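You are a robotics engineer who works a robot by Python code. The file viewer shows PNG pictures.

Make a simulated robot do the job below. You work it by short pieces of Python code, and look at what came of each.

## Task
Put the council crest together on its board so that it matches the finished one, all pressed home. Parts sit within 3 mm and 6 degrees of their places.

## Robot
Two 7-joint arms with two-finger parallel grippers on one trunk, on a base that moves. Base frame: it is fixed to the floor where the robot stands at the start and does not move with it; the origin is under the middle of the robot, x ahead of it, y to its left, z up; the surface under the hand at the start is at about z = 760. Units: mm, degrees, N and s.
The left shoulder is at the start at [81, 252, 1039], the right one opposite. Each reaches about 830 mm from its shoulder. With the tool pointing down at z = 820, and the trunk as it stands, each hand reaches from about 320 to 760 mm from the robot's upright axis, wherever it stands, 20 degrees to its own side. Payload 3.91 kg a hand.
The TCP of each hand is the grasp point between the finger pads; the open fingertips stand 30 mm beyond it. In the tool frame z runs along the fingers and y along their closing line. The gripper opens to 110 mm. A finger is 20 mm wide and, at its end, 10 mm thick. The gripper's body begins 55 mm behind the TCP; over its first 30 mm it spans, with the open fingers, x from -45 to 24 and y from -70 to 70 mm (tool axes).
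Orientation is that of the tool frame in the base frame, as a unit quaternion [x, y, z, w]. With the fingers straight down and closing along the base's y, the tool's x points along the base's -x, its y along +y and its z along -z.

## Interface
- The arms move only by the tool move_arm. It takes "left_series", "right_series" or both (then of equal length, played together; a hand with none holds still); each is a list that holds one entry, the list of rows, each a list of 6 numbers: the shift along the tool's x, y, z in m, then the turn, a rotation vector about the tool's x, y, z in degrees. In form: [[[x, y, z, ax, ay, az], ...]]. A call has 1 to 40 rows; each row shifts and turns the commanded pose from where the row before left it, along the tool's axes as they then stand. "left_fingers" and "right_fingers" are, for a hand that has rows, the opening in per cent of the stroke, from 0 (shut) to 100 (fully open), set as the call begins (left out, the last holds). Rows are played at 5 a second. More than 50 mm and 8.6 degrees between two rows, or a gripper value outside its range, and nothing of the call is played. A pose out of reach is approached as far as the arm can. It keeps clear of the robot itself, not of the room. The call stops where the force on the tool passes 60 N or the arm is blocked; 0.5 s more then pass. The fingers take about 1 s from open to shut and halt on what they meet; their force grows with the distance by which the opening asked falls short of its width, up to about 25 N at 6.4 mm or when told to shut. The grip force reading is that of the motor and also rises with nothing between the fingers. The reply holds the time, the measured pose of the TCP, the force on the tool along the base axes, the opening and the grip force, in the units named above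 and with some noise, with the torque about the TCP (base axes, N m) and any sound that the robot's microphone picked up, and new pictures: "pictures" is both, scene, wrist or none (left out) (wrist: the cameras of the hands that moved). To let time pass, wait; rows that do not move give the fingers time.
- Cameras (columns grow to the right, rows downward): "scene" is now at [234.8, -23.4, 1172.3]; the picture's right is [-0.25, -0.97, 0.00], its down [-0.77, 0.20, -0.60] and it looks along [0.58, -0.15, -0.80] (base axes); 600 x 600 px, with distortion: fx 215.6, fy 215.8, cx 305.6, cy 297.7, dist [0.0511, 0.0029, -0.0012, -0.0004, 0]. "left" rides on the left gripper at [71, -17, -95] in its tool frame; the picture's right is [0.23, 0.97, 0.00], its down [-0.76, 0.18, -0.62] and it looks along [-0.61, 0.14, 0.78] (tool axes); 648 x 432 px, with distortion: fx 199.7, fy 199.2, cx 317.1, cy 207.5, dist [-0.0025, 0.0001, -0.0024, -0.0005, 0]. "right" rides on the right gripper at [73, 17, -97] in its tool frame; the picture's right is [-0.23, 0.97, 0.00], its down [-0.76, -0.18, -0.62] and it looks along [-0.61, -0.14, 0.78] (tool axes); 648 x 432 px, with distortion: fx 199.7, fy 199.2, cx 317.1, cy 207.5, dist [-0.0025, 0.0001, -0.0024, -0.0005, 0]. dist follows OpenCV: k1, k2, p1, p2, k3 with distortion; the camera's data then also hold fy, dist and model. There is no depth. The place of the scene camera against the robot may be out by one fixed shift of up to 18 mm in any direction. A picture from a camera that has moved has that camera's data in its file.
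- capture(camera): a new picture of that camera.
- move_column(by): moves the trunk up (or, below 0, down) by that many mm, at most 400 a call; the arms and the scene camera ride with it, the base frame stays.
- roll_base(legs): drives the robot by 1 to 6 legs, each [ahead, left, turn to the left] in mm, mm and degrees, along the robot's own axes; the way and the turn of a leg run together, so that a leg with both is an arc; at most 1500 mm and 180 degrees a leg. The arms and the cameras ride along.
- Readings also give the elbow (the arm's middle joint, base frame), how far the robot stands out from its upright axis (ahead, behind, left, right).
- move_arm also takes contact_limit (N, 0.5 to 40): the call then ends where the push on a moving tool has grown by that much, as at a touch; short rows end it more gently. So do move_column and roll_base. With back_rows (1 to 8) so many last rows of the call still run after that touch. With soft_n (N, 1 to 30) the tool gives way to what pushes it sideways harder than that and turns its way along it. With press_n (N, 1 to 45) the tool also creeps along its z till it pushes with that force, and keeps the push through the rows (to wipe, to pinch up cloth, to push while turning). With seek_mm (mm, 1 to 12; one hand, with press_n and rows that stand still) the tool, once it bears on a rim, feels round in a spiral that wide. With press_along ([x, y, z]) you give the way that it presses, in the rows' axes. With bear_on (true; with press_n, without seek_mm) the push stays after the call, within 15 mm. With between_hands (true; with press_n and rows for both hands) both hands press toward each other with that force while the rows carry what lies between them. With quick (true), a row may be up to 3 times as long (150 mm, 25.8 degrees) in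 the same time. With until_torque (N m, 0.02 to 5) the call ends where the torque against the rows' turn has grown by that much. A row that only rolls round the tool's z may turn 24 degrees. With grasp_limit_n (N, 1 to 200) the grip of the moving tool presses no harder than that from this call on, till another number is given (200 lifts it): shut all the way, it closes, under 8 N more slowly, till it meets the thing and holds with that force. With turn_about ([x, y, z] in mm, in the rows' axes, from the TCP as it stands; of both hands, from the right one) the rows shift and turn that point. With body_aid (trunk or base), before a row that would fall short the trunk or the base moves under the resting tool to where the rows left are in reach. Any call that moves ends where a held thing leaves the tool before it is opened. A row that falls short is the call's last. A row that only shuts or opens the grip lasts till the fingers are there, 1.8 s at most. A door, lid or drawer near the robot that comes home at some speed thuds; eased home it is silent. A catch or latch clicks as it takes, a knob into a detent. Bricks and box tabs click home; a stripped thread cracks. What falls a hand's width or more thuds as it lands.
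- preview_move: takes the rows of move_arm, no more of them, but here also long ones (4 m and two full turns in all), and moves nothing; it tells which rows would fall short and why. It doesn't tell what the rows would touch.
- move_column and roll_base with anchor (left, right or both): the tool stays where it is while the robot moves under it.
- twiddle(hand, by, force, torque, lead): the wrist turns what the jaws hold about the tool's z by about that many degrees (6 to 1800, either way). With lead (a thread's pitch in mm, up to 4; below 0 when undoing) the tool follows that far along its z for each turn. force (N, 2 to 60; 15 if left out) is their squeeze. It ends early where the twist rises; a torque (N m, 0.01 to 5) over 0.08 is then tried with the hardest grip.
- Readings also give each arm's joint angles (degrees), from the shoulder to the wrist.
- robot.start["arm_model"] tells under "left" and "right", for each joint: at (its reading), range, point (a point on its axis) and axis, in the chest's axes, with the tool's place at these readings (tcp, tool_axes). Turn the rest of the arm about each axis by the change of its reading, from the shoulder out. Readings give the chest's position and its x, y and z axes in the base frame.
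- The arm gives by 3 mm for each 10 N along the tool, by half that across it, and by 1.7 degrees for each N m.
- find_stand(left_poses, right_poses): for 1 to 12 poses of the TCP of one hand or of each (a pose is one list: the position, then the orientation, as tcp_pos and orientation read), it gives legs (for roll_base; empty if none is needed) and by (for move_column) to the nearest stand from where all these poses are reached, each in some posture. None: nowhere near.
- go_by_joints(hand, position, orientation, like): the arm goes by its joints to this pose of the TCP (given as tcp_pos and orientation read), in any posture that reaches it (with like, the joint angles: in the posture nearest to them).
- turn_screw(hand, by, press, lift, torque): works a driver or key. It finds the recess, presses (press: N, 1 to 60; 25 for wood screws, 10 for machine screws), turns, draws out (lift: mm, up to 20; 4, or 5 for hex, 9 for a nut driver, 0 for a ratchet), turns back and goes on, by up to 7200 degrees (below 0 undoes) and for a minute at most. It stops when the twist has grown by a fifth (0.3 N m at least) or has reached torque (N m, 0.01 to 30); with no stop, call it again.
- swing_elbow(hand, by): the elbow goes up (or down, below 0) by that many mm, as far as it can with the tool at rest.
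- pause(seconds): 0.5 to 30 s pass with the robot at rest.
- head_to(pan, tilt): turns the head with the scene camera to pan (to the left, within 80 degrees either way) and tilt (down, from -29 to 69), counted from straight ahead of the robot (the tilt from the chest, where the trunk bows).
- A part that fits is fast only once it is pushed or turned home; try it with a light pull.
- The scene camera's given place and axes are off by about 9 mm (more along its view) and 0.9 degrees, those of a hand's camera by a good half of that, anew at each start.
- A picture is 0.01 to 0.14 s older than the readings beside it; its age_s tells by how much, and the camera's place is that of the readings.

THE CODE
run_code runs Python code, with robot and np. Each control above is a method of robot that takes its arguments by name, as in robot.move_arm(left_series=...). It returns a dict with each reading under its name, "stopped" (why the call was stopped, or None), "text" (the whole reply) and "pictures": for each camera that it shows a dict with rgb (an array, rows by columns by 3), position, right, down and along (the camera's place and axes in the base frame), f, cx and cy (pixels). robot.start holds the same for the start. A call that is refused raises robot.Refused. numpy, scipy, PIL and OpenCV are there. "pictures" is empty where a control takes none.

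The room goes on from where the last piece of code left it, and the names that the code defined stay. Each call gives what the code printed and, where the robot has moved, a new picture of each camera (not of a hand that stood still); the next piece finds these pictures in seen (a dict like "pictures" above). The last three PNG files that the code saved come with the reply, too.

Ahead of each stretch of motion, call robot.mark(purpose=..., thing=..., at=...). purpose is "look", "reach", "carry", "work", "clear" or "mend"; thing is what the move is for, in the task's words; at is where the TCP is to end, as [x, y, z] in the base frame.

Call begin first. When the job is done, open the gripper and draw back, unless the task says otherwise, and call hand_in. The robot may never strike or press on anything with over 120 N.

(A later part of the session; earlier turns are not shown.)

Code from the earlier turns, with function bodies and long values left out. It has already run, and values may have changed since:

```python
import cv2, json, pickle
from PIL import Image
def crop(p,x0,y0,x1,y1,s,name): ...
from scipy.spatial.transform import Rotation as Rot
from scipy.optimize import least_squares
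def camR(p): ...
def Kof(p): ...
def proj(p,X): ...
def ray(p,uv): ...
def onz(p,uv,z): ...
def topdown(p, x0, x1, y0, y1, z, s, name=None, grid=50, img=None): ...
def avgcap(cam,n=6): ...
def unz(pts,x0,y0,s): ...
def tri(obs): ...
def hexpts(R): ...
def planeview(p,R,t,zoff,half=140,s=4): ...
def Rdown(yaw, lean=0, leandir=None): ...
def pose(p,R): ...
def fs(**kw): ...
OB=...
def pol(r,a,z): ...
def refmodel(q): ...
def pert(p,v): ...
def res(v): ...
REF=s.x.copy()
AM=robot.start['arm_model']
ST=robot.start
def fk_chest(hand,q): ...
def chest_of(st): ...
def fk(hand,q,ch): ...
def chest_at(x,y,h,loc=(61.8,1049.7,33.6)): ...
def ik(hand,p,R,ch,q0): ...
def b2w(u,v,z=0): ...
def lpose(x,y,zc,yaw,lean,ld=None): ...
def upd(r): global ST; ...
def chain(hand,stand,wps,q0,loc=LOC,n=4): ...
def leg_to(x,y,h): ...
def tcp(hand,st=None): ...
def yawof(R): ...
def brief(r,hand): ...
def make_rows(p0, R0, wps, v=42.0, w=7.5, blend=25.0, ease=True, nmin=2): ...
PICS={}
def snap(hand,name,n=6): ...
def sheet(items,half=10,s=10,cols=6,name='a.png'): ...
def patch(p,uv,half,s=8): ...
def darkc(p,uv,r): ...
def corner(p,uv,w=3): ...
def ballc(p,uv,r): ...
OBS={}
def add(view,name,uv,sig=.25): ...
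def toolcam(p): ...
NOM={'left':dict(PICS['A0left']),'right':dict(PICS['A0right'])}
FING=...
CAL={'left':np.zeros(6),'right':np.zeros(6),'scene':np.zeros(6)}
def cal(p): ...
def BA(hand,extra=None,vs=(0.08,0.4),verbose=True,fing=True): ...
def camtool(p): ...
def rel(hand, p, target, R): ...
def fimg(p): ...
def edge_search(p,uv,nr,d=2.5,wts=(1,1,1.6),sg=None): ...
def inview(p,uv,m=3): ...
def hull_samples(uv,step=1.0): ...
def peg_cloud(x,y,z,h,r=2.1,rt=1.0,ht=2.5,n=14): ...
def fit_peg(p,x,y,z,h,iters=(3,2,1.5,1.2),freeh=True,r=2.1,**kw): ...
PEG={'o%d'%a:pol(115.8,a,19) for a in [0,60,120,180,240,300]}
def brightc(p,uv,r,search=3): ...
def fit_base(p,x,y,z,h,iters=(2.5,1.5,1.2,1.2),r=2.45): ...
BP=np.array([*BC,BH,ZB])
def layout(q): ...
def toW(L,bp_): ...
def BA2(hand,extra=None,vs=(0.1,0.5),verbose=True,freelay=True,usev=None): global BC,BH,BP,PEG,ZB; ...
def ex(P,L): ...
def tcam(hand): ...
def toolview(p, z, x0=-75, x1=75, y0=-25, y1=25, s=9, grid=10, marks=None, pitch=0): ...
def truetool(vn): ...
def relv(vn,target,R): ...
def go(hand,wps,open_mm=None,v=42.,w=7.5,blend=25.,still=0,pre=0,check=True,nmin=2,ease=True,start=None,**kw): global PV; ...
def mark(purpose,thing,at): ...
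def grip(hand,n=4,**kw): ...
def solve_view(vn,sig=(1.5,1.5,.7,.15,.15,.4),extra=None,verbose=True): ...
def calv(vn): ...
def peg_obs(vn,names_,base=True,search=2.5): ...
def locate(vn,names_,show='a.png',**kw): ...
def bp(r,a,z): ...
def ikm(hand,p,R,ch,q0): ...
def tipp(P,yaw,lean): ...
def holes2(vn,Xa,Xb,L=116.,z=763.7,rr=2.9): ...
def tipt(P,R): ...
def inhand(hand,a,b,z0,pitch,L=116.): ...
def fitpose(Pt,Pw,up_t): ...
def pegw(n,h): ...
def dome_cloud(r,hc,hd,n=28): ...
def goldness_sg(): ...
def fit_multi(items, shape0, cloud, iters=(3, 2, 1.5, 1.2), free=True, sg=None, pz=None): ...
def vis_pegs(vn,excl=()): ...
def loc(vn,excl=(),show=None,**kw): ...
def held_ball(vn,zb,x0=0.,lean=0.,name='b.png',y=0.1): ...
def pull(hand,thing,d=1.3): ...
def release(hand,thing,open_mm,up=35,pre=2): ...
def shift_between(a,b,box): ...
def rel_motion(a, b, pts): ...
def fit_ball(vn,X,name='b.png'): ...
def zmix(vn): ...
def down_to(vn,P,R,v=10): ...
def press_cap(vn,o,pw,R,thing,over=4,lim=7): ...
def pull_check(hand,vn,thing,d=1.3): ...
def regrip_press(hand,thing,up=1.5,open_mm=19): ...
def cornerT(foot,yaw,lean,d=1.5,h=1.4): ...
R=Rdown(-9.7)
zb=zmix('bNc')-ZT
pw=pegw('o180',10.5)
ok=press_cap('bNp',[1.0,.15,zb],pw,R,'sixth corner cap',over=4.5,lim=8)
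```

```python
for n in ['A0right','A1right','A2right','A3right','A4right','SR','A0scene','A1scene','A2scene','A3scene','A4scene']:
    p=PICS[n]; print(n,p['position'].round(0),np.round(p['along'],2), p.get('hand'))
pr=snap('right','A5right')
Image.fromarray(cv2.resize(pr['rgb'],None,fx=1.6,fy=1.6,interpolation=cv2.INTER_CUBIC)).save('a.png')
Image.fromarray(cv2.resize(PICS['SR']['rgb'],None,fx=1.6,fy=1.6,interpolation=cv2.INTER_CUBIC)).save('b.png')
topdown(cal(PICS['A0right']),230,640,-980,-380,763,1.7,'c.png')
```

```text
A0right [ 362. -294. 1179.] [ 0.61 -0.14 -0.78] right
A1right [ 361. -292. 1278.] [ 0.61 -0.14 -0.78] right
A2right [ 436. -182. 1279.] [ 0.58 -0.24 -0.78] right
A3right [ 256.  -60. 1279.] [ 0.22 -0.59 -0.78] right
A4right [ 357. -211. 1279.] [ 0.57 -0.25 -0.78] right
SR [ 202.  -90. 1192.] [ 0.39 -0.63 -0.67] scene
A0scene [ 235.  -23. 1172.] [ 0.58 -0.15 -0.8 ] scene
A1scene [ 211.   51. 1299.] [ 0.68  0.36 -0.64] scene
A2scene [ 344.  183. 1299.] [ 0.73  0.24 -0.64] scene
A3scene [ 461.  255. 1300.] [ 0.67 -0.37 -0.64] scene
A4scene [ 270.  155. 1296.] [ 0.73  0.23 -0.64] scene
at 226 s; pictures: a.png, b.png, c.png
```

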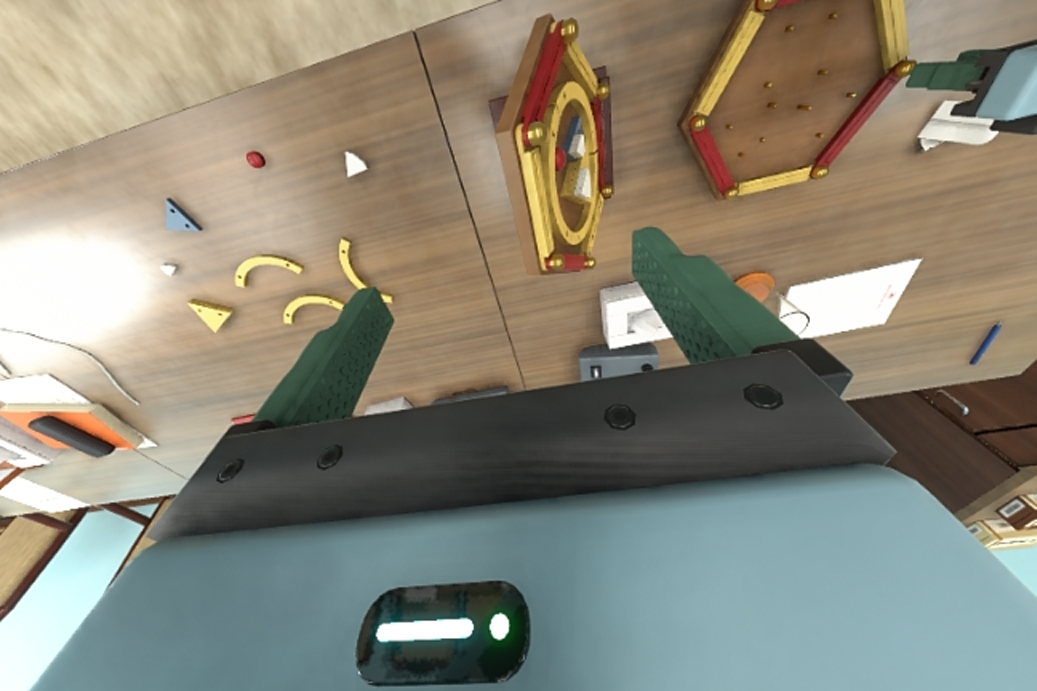

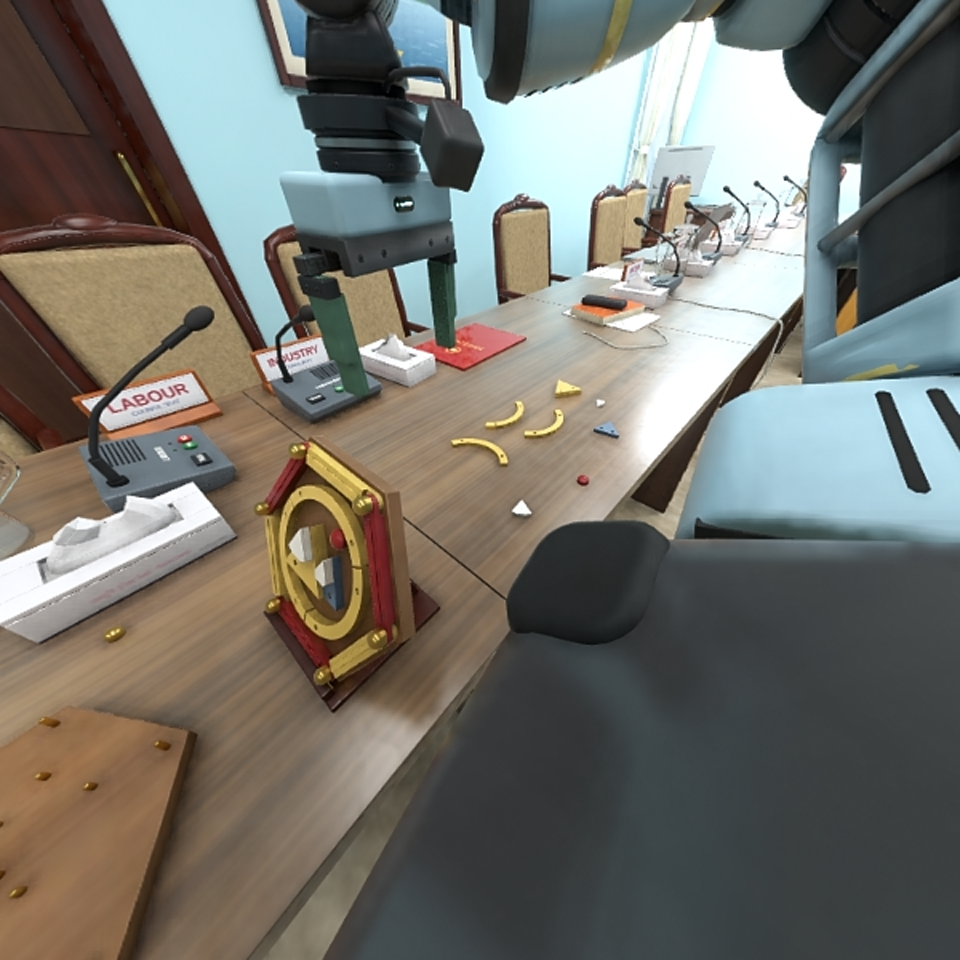

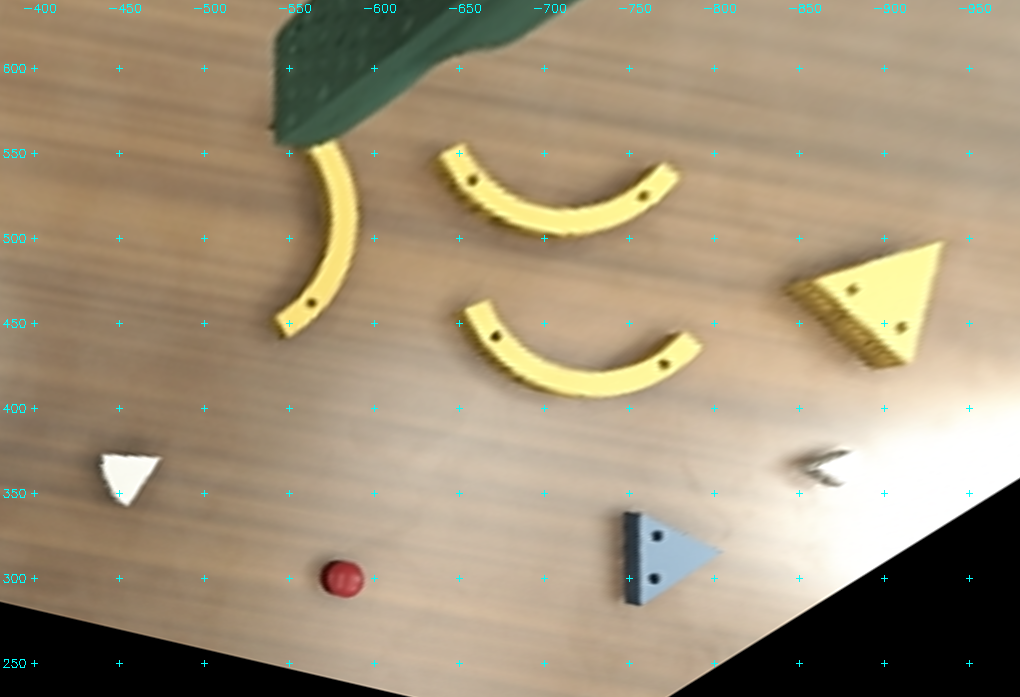

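```python
print([k for k in OBS if PICS[k[0]].get('hand')=='right'])
CAL['right']=np.zeros(6)
# fingertips only, first guess
def ff(x):
    Q=np.array([[a*9.5,b*(op/2+0.8),30] for (a,b,op),_ in FING['right']])
    return np.r_[((proj(pert(NOM['right'],x),Q)-np.array([u for _,u in FING['right']]))/.4).ravel(),x/np.array([.5]*3+[10]*3)]
s=least_squares(ff,np.zeros(6)); print(s.x.round(2),s.fun.round(1)); CAL['right']=s.x
ims=[]
for n in ['A0right','A1right','A2right','A3right','A4right','A5right']:
    p=PICS[n]; c=cal(p); uv=proj(c,[pegw(k,PEG[k][2]) for k in PEG])
    u0,v0=np.clip(uv.mean(0).astype(int)-[80,70],0,[648-160,432-140]); im=cv2.resize(p['rgb'][v0:v0+140,u0:u0+160],None,fx=3,fy=3,interpolation=cv2.INTER_CUBIC)
    for q in uv: cv2.circle(im,(int((q[0]-u0+.5)*3),int((q[1]-v0+.5)*3)),1,(0,255,255),-1)
    ims.append(im)
Image.fromarray(np.vstack([np.hstack(ims[:3]),np.hstack(ims[3:])])).save('a.png')
```

```text
[]
[-0.04 -0.    0.04  2.47  2.46  5.67] [ 0.1  0.4 -0.1 -0.4  0.4 -0.2 -0.4  0.1 -0.1 -0.   0.1  0.2  0.2  0.6]
at 226 s; pictures: a.png
```

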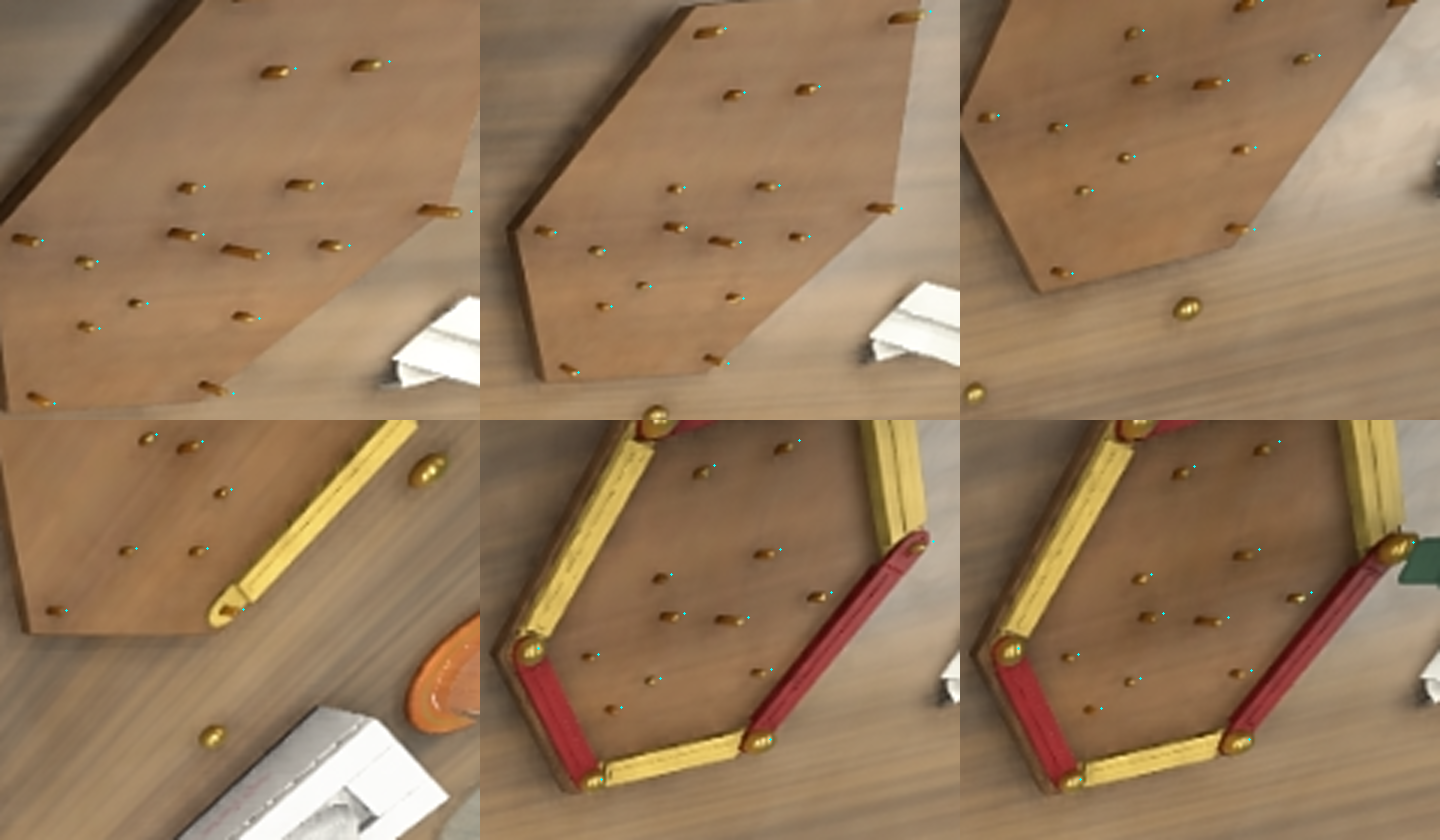

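```python
def blobc(p,uv,r):
    uv=np.array(uv,float)
    for it in range(6):
        t,U,V=patch(p,uv,r*1.6); d=np.hypot(U-uv[0],V-uv[1]); ring=(d>r*1.2)&(d<r*1.6)
        bg=np.median(t[ring],0); g=np.abs(t-bg).sum(-1); w=np.clip((g/np.percentile(g[d<r],85)-.3)*2.5,0,1)*(d<r*1.15)
        uv=np.array([(w*U).sum(),(w*V).sum()])/w.sum()
    return uv
RV=['A0right','A1right','A2right','A3right','A4right','A5right']
inner=['r48','r132','r168','r252','r288','r12','gT','gL','bT','bL','sun']
KO=[];it=[]
for n in RV:
    p=PICS[n]; c=cal(p)
    for k in inner:
        uv=proj(c,pegw(k,PEG[k][2]/2))+[-1.8,.7]
        if not inview(p,uv,10).all(): continue
        L=np.linalg.norm(np.diff(proj(c,[pegw(k,0),pegw(k,PEG[k][2])]),axis=0))
        q=blobc(p,uv[0],L/2+2.5); KO.append((n,k,q))
def ff(x):
    Q=np.array([[a*9.5,b*(op/2+x[6]),30] for (a,b,op),_ in FING['right']])
    o=[((proj(pert(NOM['right'],x[:6]),Q)-np.array([u for _,u in FING['right']]))/.4).ravel(),x[:6]/np.array([.5]*3+[10]*3),[(x[6]-.8)/.3]]
    V=x[7:].reshape(-1,6); o.append((V/np.array([.1]*3+[.7]*3)).ravel())
    for n,k,q in KO: o.append((proj(pert(PICS[n],x[:6]+V[RV.index(n)]),pegw(k,PEG[k][2]/2))[0]-q)/.35)
    return np.concatenate(o)
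s=least_squares(ff,np.r_[CAL['right'],.8,np.zeros(36)],loss='soft_l1'); print(s.x[:7].round(2),np.sqrt(np.mean(s.fun**2)),np.sqrt(np.diag(np.linalg.inv(s.jac.T@s.jac)))[:7].round(2)); CAL['right']=s.x[:6]
print(s.x[7:].reshape(-1,6).round(2)); print(tcam('right')['position'],tcam('left')['position'])
ims=[topdown(cal(PICS[n]),250,600,-950,-400,768,1.25,None) for n in ['A0right','A1right','A4right','A5right']]
Image.fromarray(np.vstack([np.hstack(ims[:2]),np.hstack(ims[2:])])).save('a.png')
```

```text
[-0.09 -0.49 -0.09  1.08  2.67  5.35  0.86] 1.661132706531798 [0.1  0.09 0.07 0.33 0.29 0.76 0.28]
[[ 0.01  0.01 -0.05  0.15  0.08 -0.06]
 [ 0.03  0.06 -0.01 -0.12  0.08  0.14]
 [ 0.   -0.05 -0.14  0.35  0.28 -0.23]
 [ 0.01  0.01  0.01 -0.03 -0.    0.07]
 [-0.03 -0.03  0.03  0.31 -0.24 -0.  ]
 [-0.04 -0.07  0.08  0.25 -0.21 -0.11]]
[ 67.4704198   17.02495986 -94.88188358] [  83.17412886  -15.85860637 -104.39730591]
at 226 s; pictures: a.png
```

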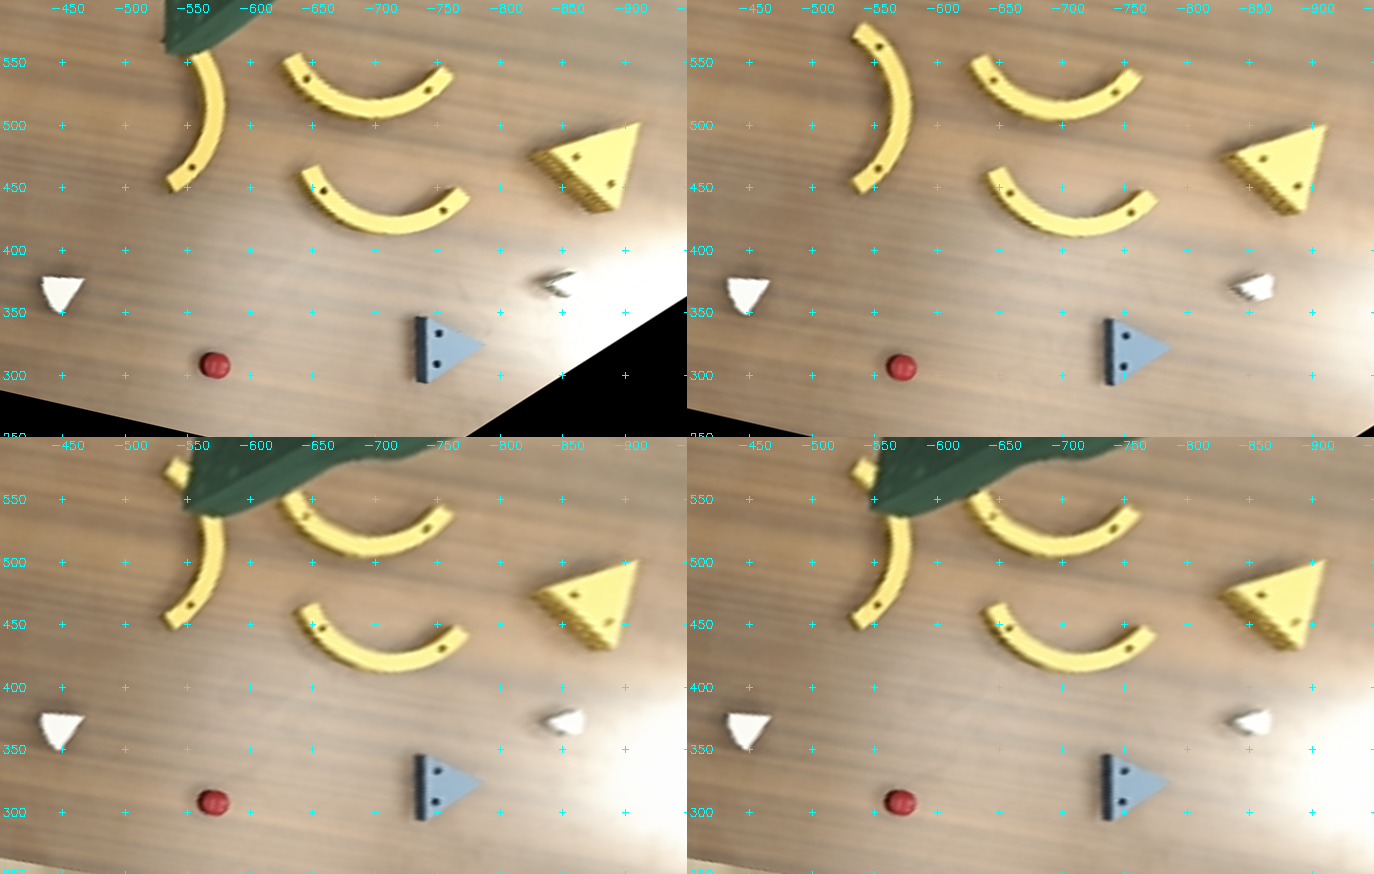

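```python
Rr_=Rot.from_rotvec(REF[:3]).as_matrix(); tr_=REF[3:6]
print(Rr_.round(3),tr_, list(OB.keys()) if isinstance(OB,dict) else len(OB))
cs=pert(PICS['A3scene'],REF[6:12]); cs2=pert(PICS['A3scene'],REF[12:18])
for c in (cs,cs2,PICS['A3scene']): print(proj(c,np.array([[-28,-18,14.76],[33,-20,7.76]])@Rr_.T+tr_).round(1))
print([ (k,v) for k,v in (OB.items() if isinstance(OB,dict) else [])][:2])
```

```text
[[-0.985 -0.08   0.153]
 [ 0.172 -0.46   0.871]
 [ 0.001  0.884  0.467]] [ 463.81874181 -180.37620384  889.54609355] ['s0', 'sL', 'l', 'sR']
[[479.9 385.7]
 [514.1 417.8]]
[[474.4 381.5]
 [506.4 412. ]]
[[482.2 384.7]
 [517.  417.3]]
[('s0', ({'position': array([ 234.8,  -23.4, 1172.3]), 'right': array([-0.252 , -0.9677,  0.    ]), 'down': array([-0.7733,  0.2014, -0.6012]), 'along': array([ 0.5818, -0.1515, -0.7991]), 'f': 215.6, 'cx': 305.6, 'cy': 297.7, 'fy': 215.8, 'dist': array([ 0.0511,  0.0029, -0.0012, -0.0004,  0.    ]), 'model': 'radial', 'age_s': 0.026, 'rgb': array([[[169, 211, 219],
        [164, 207, 216],
        [162, 205, 214],
        ...,
        [105, 131, 137],
        [106, 132, 138],
        [106, 131, 138]],

       [[157, 195, 202],
        [170, 211, 219],
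        [164, 207, 216],
        ...,
        [104, 130, 136],
        [105, 130, 136],
        [105, 130, 137]],

       [[ 99, 128, 134],
        [170, 206, 212],
        [169, 210, 218],
        ...,
        [103, 128, 134],
        [103, 128, 134],
        [103, 128, 134]],

       ...,

       [[200, 187, 160],
        [200, 187, 160],
        [200, 187, 160],
        ...,
        [ 54,  63,  65],
        [ 54,  63,  66],
        [ 54,  62,  66]],

       [[201, 188, 160],
        [201, 188, 161],
        [199, 187, 160],
        ...,
        [ 54,  63,  66],
        [ 54,  63,  65],
        [ 53,  62,  65]],

       [[200, 187, 160],
        [200, 187, 160],
        [200, 188, 160],
        ...,
        [ 54,  62,  65],
        [ 54,  63,  66],
        [ 54,  63,  66]]], shape=(600, 600, 3), dtype=uint8), 'all': [{'position': array([ 234.8,  -23.4, 1172.3]), 'right': array([-0.252 , -0.9677,  0.    ]), 'down': array([-0.7733,  0.2014, -0.6012]), 'along': array([ 0.5818, -0.1515, -0.7991])}, {'position': array([ 234.8,  -23.4, 1172.3]), 'right': array([-0.252 , -0.9677,  0.    ]), 'down': array([-0.7733,  0.2014, -0.6012]), 'along': array([ 0.5818, -0.1515, -0.7991])}, {'position': array([ 234.8,  -23.4, 1172.3]), 'right': array([-0.252 , -0.9677,  0.    ]), 'down': array([-0.7733,  0.2014, -0.6012]), 'along': array([ 0.5818, -0.1515, -0.7991])}, {'position': array([ 234.8,  -23.4, 1172.3]), 'right': array([-0.252 , -0.9677,  0.    ]), 'down': array([-0.7733,  0.2014, -0.6012]), 'along': array([ 0.5818, -0.1515, -0.7991])}, {'position': array([ 234.8,  -23.4, 1172.3]), 'right': array([-0.252 , -0.9677,  0.    ]), 'down': array([-0.7733,  0.2014, -0.6012]), 'along': array([ 0.5818, -0.1515, -0.7991])}, {'position': array([ 234.8,  -23.4, 1172.3]), 'right': array([-0.252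 , -0.9677,  0.    ]), 'down': array([-0.7733,  0.2014, -0.6012]), 'along': array([ 0.5818, -0.1515, -0.7991])}], 'hand': 'scene'}, (310, 200, 8), {'h131': (457, 306), 'h48': (589, 636), 'h11': (482, 848), 'h-71': (198, 874), 'h-108': (169, 729), 'h168': (328, 369), 'gh': (265, 579), 'bh': (332, 796), 'gLL': (226, 552), 'gLR': (285, 783), 'bLR': (330, 868), 'bLRb': (352, 880), 'B120': (583, 100), 'B60': (790, 488), 'B0': (475, 1085), 'B-60': (137, 1060), 'B-120': (76, 698), 'B180': (243, 298), 'c60': (942, 490), 'd60': (1003, 518), 'd0': (622, 1188), 'c0': (570, 1175), 'so30': (573, 765), 'si30': (525, 738), 'sob30': (602, 773), 'so-90': (160, 822), 'si-90': (188, 797), 'sib-90': (226, 803), 'so150': (396, 299), 'si150': (389, 358), 'gAb': (476, 483), 'bAb': (472, 661)})), ('sL', ({'position': array([ 241.2,   51. , 1195.5]), 'right': array([ 0.4697, -0.8828,  0.    ]), 'down': array([-0.5665, -0.3014, -0.7669]), 'along': array([ 0.6771,  0.3602, -0.6417]), 'f': 215.6, 'cx': 305.6, 'cy': 297.7, 'fy': 215.8, 'dist': array([ 0.0511,  0.0029, -0.0012, -0.0004,  0.    ]), 'model': 'radial', 'age_s': 0.027, 'rgb': array([[[117, 117, 107],
        [ 51,  51,  45],
        [ 43,  44,  41],
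        ...,
        [ 75,  57,  50],
        [ 76,  58,  51],
        [ 75,  57,  51]],

       [[151, 149, 137],
        [ 95,  95,  86],
        [ 43,  43,  39],
        ...,
        [ 75,  58,  51],
        [ 76,  59,  52],
        [ 75,  57,  51]],

       [[160, 158, 145],
        [143, 142, 131],
        [ 57,  56,  49],
        ...,
        [ 76,  58,  52],
        [ 75,  57,  51],
        [ 75,  57,  51]],

       ...,

       [[ 69,  74,  76],
        [ 69,  74,  76],
        [ 69,  75,  76],
        ...,
        [132, 106,  53],
        [133, 110,  56],
        [134, 113,  57]],

       [[ 69,  74,  76],
        [ 69,  75,  76],
        [ 69,  75,  76],
        ...,
        [133, 102,  54],
        [132, 106,  55],
        [130, 107,  54]],

       [[ 69,  74,  76],
        [ 69,  74,  76],
        [ 69,  75,  76],
        ...,
        [110,  72,  32],
        [119,  88,  42],
        [123,  98,  48]]], shape=(600, 600, 3), dtype=uint8), 'all': [{'position': array([ 241.2,   51. , 1195.5]), 'right': array([ 0.4697, -0.8828,  0.    ]), 'down': array([-0.5665, -0.3014, -0.7669]), 'along': array([ 0.6771,  0.3602, -0.6417])}, {'position': array([ 241.2,   51. , 1195.5]), 'right': array([ 0.4697, -0.8828,  0.    ]), 'down': array([-0.5665, -0.3014, -0.7669]), 'along': array([ 0.6771,  0.3602, -0.6417])}, {'position': array([ 241.2,   51. , 1195.5]), 'right': array([ 0.4697, -0.8828,  0.    ]), 'down': array([-0.5665, -0.3014, -0.7669]), 'along': array([ 0.6771,  0.3602, -0.6417])}, {'position': array([ 241.2,   51. , 1195.5]), 'right': array([ 0.4697, -0.8828,  0.    ]), 'down': array([-0.5665, -0.3014, -0.7669]), 'along': array([ 0.6771,  0.3602, -0.6417])}, {'position': array([ 241.2,   51. , 1195.5]), 'right': array([ 0.4697, -0.8828,  0.    ]), 'down': array([-0.5665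, -0.3014, -0.7669]), 'along': array([ 0.6771,  0.3602, -0.6417])}, {'position': array([ 241.2,   51. , 1195.5]), 'right': array([ 0.4697, -0.8828,  0.    ]), 'down': array([-0.5665, -0.3014, -0.7669]), 'along': array([ 0.6771,  0.3602, -0.6417])}], 'hand': 'scene'}, (440, 355, 6), {'h168': (823, 265), 'h-108': (367, 453), 'h-71': (359, 630), 'gh': (612, 417), 'bh': (653, 724), 'gLL': (553, 346), 'gLR': (572, 648), 'bLR': (610, 796), 'bLRb': (650, 835), 'so-90': (316, 536), 'si-90': (382, 541), 'sib-90': (418, 577), 'B180': (688, 115), 'B-120': (240, 332), 'B-60': (186, 750)}))]
at 226 s; pictures: none, as the robot has not moved
```

```python
p=PICS['A3scene']
o6=lambda x,y:np.array([445+(x+.5)/6-.5,335+(y+.5)/6-.5])
Hh={'r132':(335,119),'r48':(730,420),'r12':(695,586),'r288':(239,545),'r252':(111,407),'r168':(171,139),'gL':(208,307),'bL':(410,498)}
Xr=np.array([[PEG[k][0],PEG[k][1],{'gL':15,'bL':8}.get(k,10)] for k in Hh]); Ur=np.array([darkc(p,o6(*v),1.8) for v in Hh.values()])
def fr(x):
    c=pert(cs,x[:6]); X=Xr.copy(); X[:6,2]=10; X[6,2]=x[6]; X[7,2]=x[7]
    return np.r_[((proj(c,X@Rr_.T+tr_)-Ur)/.2).ravel(),x[:3]/1,x[3:6]/8,(x[6]-15)/3,(x[7]-8)/3]
s=least_squares(fr,np.r_[np.zeros(6),15,8]); print(s.x.round(2),s.fun.round(1)); cA3=pert(cs,s.x[:6])
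def pv(c,z,half=70,s=7):
    im=planeview(c,Rr_,tr_,z,half,s).copy()
    for u in range(-60,61,10):
        for v in range(-60,61,10): cv2.drawMarker(im,(int((u+half)*s),int((half-v)*s)),(0,255,255),cv2.MARKER_CROSS,5,1)
        cv2.putText(im,str(u),(int((u+half)*s)-8,10),cv2.FONT_HERSHEY_SIMPLEX,.35,(0,255,255),1); cv2.putText(im,str(u),(0,int((half-u)*s)+4),cv2.FONT_HERSHEY_SIMPLEX,.35,(0,255,255),1)
    for k in ['gT','gL','bT','bL','sun']: cv2.circle(im,(int((PEG[k][0]+half)*s),int((half-PEG[k][1])*s)),3,(255,0,255),-1)
    cv2.putText(im,'h=%g'%z,(30,30),cv2.FONT_HERSHEY_SIMPLEX,.6,(255,255,255),1)
    return im
Image.fromarray(np.vstack([np.hstack([pv(cA3,8,65,5),pv(cA3,15,65,5)]),np.hstack([pv(cA3,19,65,5),pv(cA3,25,65,5)])])).save('a.png')
crop(PICS['A5right'],335,45,385,155,8,'b.png')
print((cA3['position']-tr_)@Rr_)
```

```text
[-0.05  0.05  0.07 -0.3  -0.58 -3.16 14.2   9.85] [-0.7  0.   0.   0.1  0.6  0.3 -0.7 -0.3  0.2  0.1  0.4  0.8 -0.1 -0.2
  0.  -0.9 -0.   0.1  0.1 -0.  -0.1 -0.4 -0.3  0.6]
[ 84.11198755 169.28664802 578.32239199]
at 226 s; pictures: a.png, b.png
```

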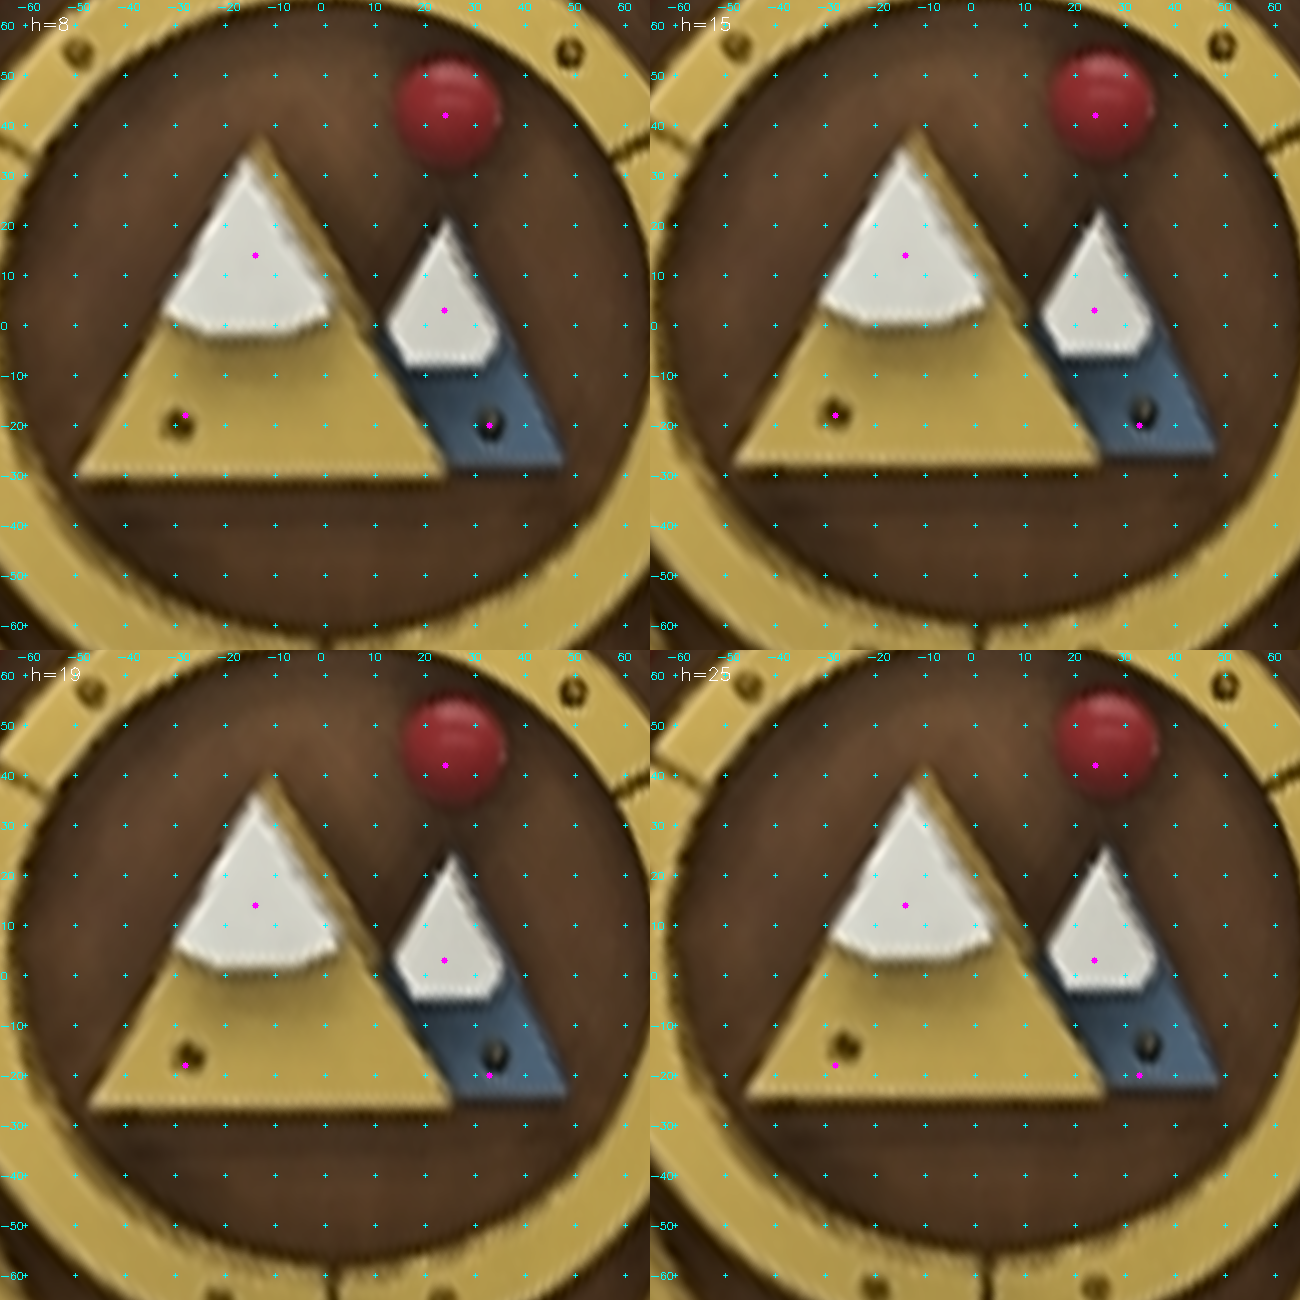

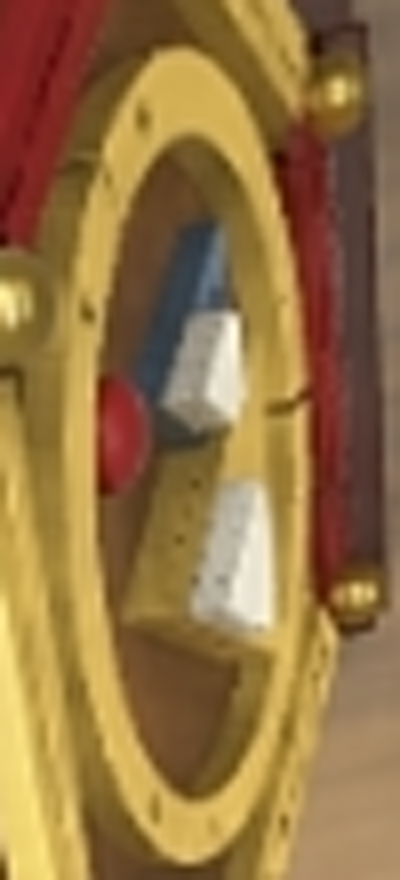

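```python
HT=-9.73
def T2W(Tx,Ty): a=np.radians(HT); return np.array([Tx*np.cos(a)-Ty*np.sin(a),Tx*np.sin(a)+Ty*np.cos(a)])
def W2T(x,y): a=np.radians(HT); return np.array([x*np.cos(a)+y*np.sin(a),-x*np.sin(a)+y*np.cos(a)])
g=np.array([[r*np.cos(np.radians(a))*(np.cos(np.radians(30))/np.cos(np.radians((a%60)-30))),r*np.sin(np.radians(a))*(np.cos(np.radians(30))/np.cos(np.radians((a%60)-30))),h] for r in (40,90,132) for a in range(0,360,10) for h in (-16,0,25)])
REFC=g@Rr_.T+tr_; print(REFC.min(0).round(),REFC.max(0).round(),W2T(*REFC[REFC[:,2].argmax()][:2]).round())
def segd(a,b,P):
    d=b-a; t=np.clip((P-a)@d/(d@d+1e-9),0,1); return np.linalg.norm(P-(a+t[:,None]*d),axis=1).min()
def clear(hand,q,ch):
    p,R,pts=fk(hand,q,ch); return [round(segd(pts[1],pts[3],REFC)-70),round(segd(pts[3],pts[5],REFC)-60),round(segd(pts[5],p,REFC)-75)]
def simpath(hand,q0,ch,p0,y0,p1,y1,n=10):
    q=np.array(q0,float); mm=99; cl=[999]*3
    for t in np.linspace(0,1,n+1)[1:]:
        q,e,m,j=ikm(hand,np.array(p0)*(1-t)+np.array(p1)*t,Rdown(y0*(1-t)+y1*t),ch,q); cl=np.minimum(cl,clear(hand,q,ch))
    return q,round(e,1),round(m),j,cl.tolist(),fk(hand,q,ch)[2][3].round()
ch=chest_of(ST)
for h in ['left','right']:
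    p,R,pts=fk(h,np.array(ST[h+'_joint angles']),ch); print(h,p.round(),pts.round().tolist()); print(AM[h]['range'])
LOCn=(45.9,1143,27)
def rel(S,a,l,z): return np.r_[T2W(S[0]+a,S[1]+l),z]
def test(hand,S,P,yaw,park):
    chs=chest_at(*T2W(*S),HT,LOCn); S0=W2T(*ST['robot x, y, heading'][:2]); pc=tcp(hand)[0]; t=W2T(*pc[:2])-S0
    q,*o=simpath(hand,ST[hand+'_joint angles'],chs,rel(S,t[0],t[1],pc[2]),-10,rel(S,*park),yaw,12)
    q2,*o2=simpath(hand,q,chs,rel(S,*park),yaw,P,yaw,8); print(hand,S,'yaw',yaw,'park',o[:3],'| end',o2,q2.round())
for S in [(25,-590),(60,-590),(25,-640)]:
    test('left',S,[490,-573,792],-200,(520,150,1090)); test('right',S,[324,-762,792],-48,(430,-200,1090)); test('right',S,[324,-762,792],-2,(430,-200,1090))
for S in [(25,260),(25,330),(90,330),(25,400)]:
    test('left',S,np.r_[toW([-25,69,0],BP)[0][:2],810],-120,(480,120,1090)); test('right',S,np.r_[toW([28,-19,0],BP)[0][:2],810],146,(450,-200,1090));test('right',S,np.r_[toW([28,-19,0],BP)[0][:2],810],80,(450,-200,1090))
```

```text
[ 331. -258.  781.] [ 598.  -95. 1002.] [ 422. -130.]
left [544. 226. 856.] [[149.0, 311.0, 1131.0], [162.0, 380.0, 1131.0], [247.0, 430.0, 1119.0], [461.0, 521.0, 1086.0], [507.0, 430.0, 1070.0], [544.0, 226.0, 1046.0], [544.0, 226.0, 991.0]]
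[[-66.0, 170.0], [-23.0, 147.0], [-147.0, 147.0], [2.0, 144.0], [-164.0, 164.0], [-115.0, 115.0], [-172.0, 172.0]]
right [ 425. -240. 1180.] [[84.0, -47.0, 1131.0], [71.0, -116.0, 1131.0], [82.0, -188.0, 1200.0], [136.0, -348.0, 1363.0], [235.0, -327.0, 1379.0], [425.0, -240.0, 1370.0], [425.0, -240.0, 1315.0]]
[[-66.0, 170.0], [-23.0, 147.0], [-147.0, 147.0], [2.0, 144.0], [-164.0, 164.0], [-115.0, 115.0], [-172.0, 172.0]]
left (25, -590) yaw -200 park [np.float64(0.0), 20, 6] | end [np.float64(0.0), 38, 3, [69, 79, 210], array([ 360., -316., 1093.])] [ 111.   20. -109.   79.   89.  -69. -131.]
right (25, -590) yaw -48 park [np.float64(0.0), 13, 2] | end [np.float64(22.8), 0, 1, [698, 486, 469], array([  207., -1050.,  1107.])] [-66. 147.  67. 114.  77. -67. 122.]
right (25, -590) yaw -2 park [np.float64(0.0), 13, 2] | end [np.float64(22.9), 0, 1, [698, 486, 469], array([  207., -1050.,  1107.])] [-66. 147.  67. 114.  77. -67.  76.]
left (60, -590) yaw -200 park [np.float64(0.0), 20, 6] | end [np.float64(0.0), 37, 3, [62, 72, 211], array([ 393., -304., 1098.])] [ 112.   23. -110.   88.   86.  -68. -124.]
right (60, -590) yaw -48 park [np.float64(0.0), 13, 2] | end [np.float64(18.4), 0, 1, [683, 483, 466], array([  242., -1056.,  1106.])] [-66. 147.  66. 119.  74. -67. 128.]
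right (60, -590) yaw -2 park [np.float64(0.0), 13, 2] | end [np.float64(18.4), 0, 1, [683, 482, 466], array([  242., -1056.,  1106.])] [-66. 147.  66. 119.  74. -67.  82.]
left (25, -640) yaw -200 park [np.float64(0.0), 20, 6] | end [np.float64(0.0), 38, 7, [80, 90, 241], array([ 346., -325., 1096.])] [ 112.   27. -109.   82.   88.  -68. -134.]
right (25, -640) yaw -48 park [np.float64(0.0), 13, 2] | end [np.float64(62.4), 0, 2, [742, 529, 507], array([  199., -1099.,  1108.])] [-66. 147.  69. 116.  77. -65. 124.]
right (25, -640) yaw -2 park [np.float64(0.0), 13, 2] | end [np.float64(62.5), 0, 2, [742, 529, 507], array([  199., -1099.,  1108.])] [-66. 147.  69. 116.  77. -65.  78.]
left (25, 260) yaw -120 park [np.float64(0.0), 20, 6] | end [np.float64(0.0), 23, 2, [512, 254, 174], array([ 494.,  404., 1089.])] [ 111.   -0. -106.   65.   91.  -73.  -44.]
right (25, 260) yaw 146 park [np.float64(0.0), 12, 2] | end [np.float64(37.1), 0, 1, [45, 37, 93], array([ 352., -212., 1109.])] [-66. 147.  71. 111.  80. -69. -76.]
right (25, 260) yaw 80 park [np.float64(0.0), 12, 2] | end [np.float64(37.2), 0, 1, [45, 37, 93], array([ 352., -212., 1109.])] [-66. 147.  71. 111.  80. -69. -10.]
left (25, 330) yaw -120 park [np.float64(0.0), 20, 6] | end [np.float64(0.0), 10, 2, [491, 254, 174], array([ 470.,  405., 1050.])] [102. -13. -91.  48.  77. -82. -48.]
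right (25, 330) yaw 146 park [np.float64(0.0), 12, 2] | end [np.float64(0.0), 0, 2, [89, 93, 121], array([ 362., -145., 1149.])] [-57. 147.  58. 109.  85. -62. -80.]
right (25, 330) yaw 80 park [np.float64(0.0), 12, 2] | end [np.float64(0.0), 0, 2, [89, 93, 121], array([ 363., -145., 1148.])] [-57. 147.  58. 109.  85. -62. -14.]
left (90, 330) yaw -120 park [np.float64(0.0), 20, 6] | end [np.float64(0.0), 17, 2, [523, 254, 174], array([ 550.,  428., 1047.])] [102.  -6. -94.  70.  77. -82. -33.]
right (90, 330) yaw 146 park [np.float64(0.0), 12, 2] | end [np.float64(0.0), 2, 2, [85, 88, 121], array([ 417., -167., 1152.])] [-56. 145.  56. 122.  78. -61. -67.]
right (90, 330) yaw 80 park [np.float64(0.0), 12, 2] | end [np.float64(0.0), 2, 2, [84, 88, 121], array([ 417., -167., 1152.])] [-56. 145.  56. 122.  78. -61.  -1.]
left (25, 400) yaw -120 park [np.float64(0.0), 20, 6] | end [np.float64(22.3), 0, 2, [509, 274, 190], array([ 450.,  424., 1053.])] [101. -23. -90.  36.  76. -80. -50.]
right (25, 400) yaw 146 park [np.float64(0.0), 12, 2] | end [np.float64(0.0), 9, 2, [121, 121, 121], array([ 336., -116., 1164.])] [-52. 138.  52. 111.  86. -58. -88.]
right (25, 400) yaw 80 park [np.float64(0.0), 12, 2] | end [np.float64(0.0), 9, 2, [121, 121, 121], array([ 336., -116., 1164.])] [-52. 138.  52. 111.  86. -58. -22.]
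at 226 s; pictures: none, as the robot has not moved
```

```python
print(robot.start['left_joint angles'],robot.start['right_joint angles'],robot.start['left_tcp_pos'],robot.start['right_tcp_pos'],robot.start['left_elbow'],robot.start['right_elbow'])
ch=chest_of(ST)
for sg in [(1,1,1,1,1,1,1)]:
    print(fk('right',np.array(ST['left_joint angles'])*sg,ch)[2].round().tolist())
print(AM['left']['axis'],AM['right']['axis'])
S0=W2T(*ST['robot x, y, heading'][:2]); print(S0)
for a,l,z,yw in [(420,-105,792,-48),(420,-105,900,-48),(470,-130,810,146),(430,-200,1090,-48)]:
    go('right',[(rel(S0,a,l,z),Rdown(yw if yw<100 else 70))]+([(rel(S0,a,l,z),Rdown(yw))] if yw>100 else []),check='only')
```

```text
[142.3, 30.3, -75.4, 83.1, 104.5, -115.2, 58.2] [15.6, 133.3, 37.1, 107.4, 132.3, -88.2, 37.8] [534.2, 176.5, 1090.0] [435.0, -311.4, 1080.6] [364.6, 396.8, 1139.9] [177.8, -481.5, 1261.6]
[[84.0, -47.0, 1131.0], [71.0, -116.0, 1131.0], [134.0, -193.0, 1119.0], [302.0, -354.0, 1086.0], [377.0, -286.0, 1070.0], [483.0, -107.0, 1046.0], [483.0, -107.0, 991.0]]
[[0.0, -1.0, 0.0], [-0.7911, 0.0, 0.6116], [-0.5283, -0.504, -0.6833], [0.8433, -0.2177, -0.4914], [-0.1616, 0.7693, -0.6181], [-0.7079, -0.5268, -0.4706], [-0.5536, -0.0001, 0.8328]] [[0.0, -1.0, 0.0], [-0.9633, 0.0, -0.2685], [-0.1841, -0.7278, 0.6606], [-0.7374, 0.5467, 0.3967], [0.6752, 0.6123, 0.4113], [0.5096, -0.7904, 0.3401], [0.5545, -0.0005, -0.8322]]
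[ 25.04806301 152.73026727]
13 right hand would fall short: row 11, 12, 13 (row 11: joint 1, 2 at its end (1 is at the shoulder); short by 5.0 mm and 0.0 degrees; another posture of the arm reaches the last pose; with body_aid the robot looks for a place from which the rows are in reach)
11 right hand would fall short: row 11 (row 11: joint 1, 2 at its end (1 is at the shoulder); short by 14.0 mm and 1.0 degrees; another posture of the arm reaches the last pose; with body_aid the robot looks for a place from which the rows are in reach)
23 right hand would fall short: row 12 (row 12: joint 1, 2 at its end (1 is at the shoulder); short by 20.0 mm and 5.0 degrees; another posture of the arm reaches the last pose; with body_aid the robot looks for a place from which the rows are in reach)
8 every row is in reach
at 226 s; pictures: scene
```

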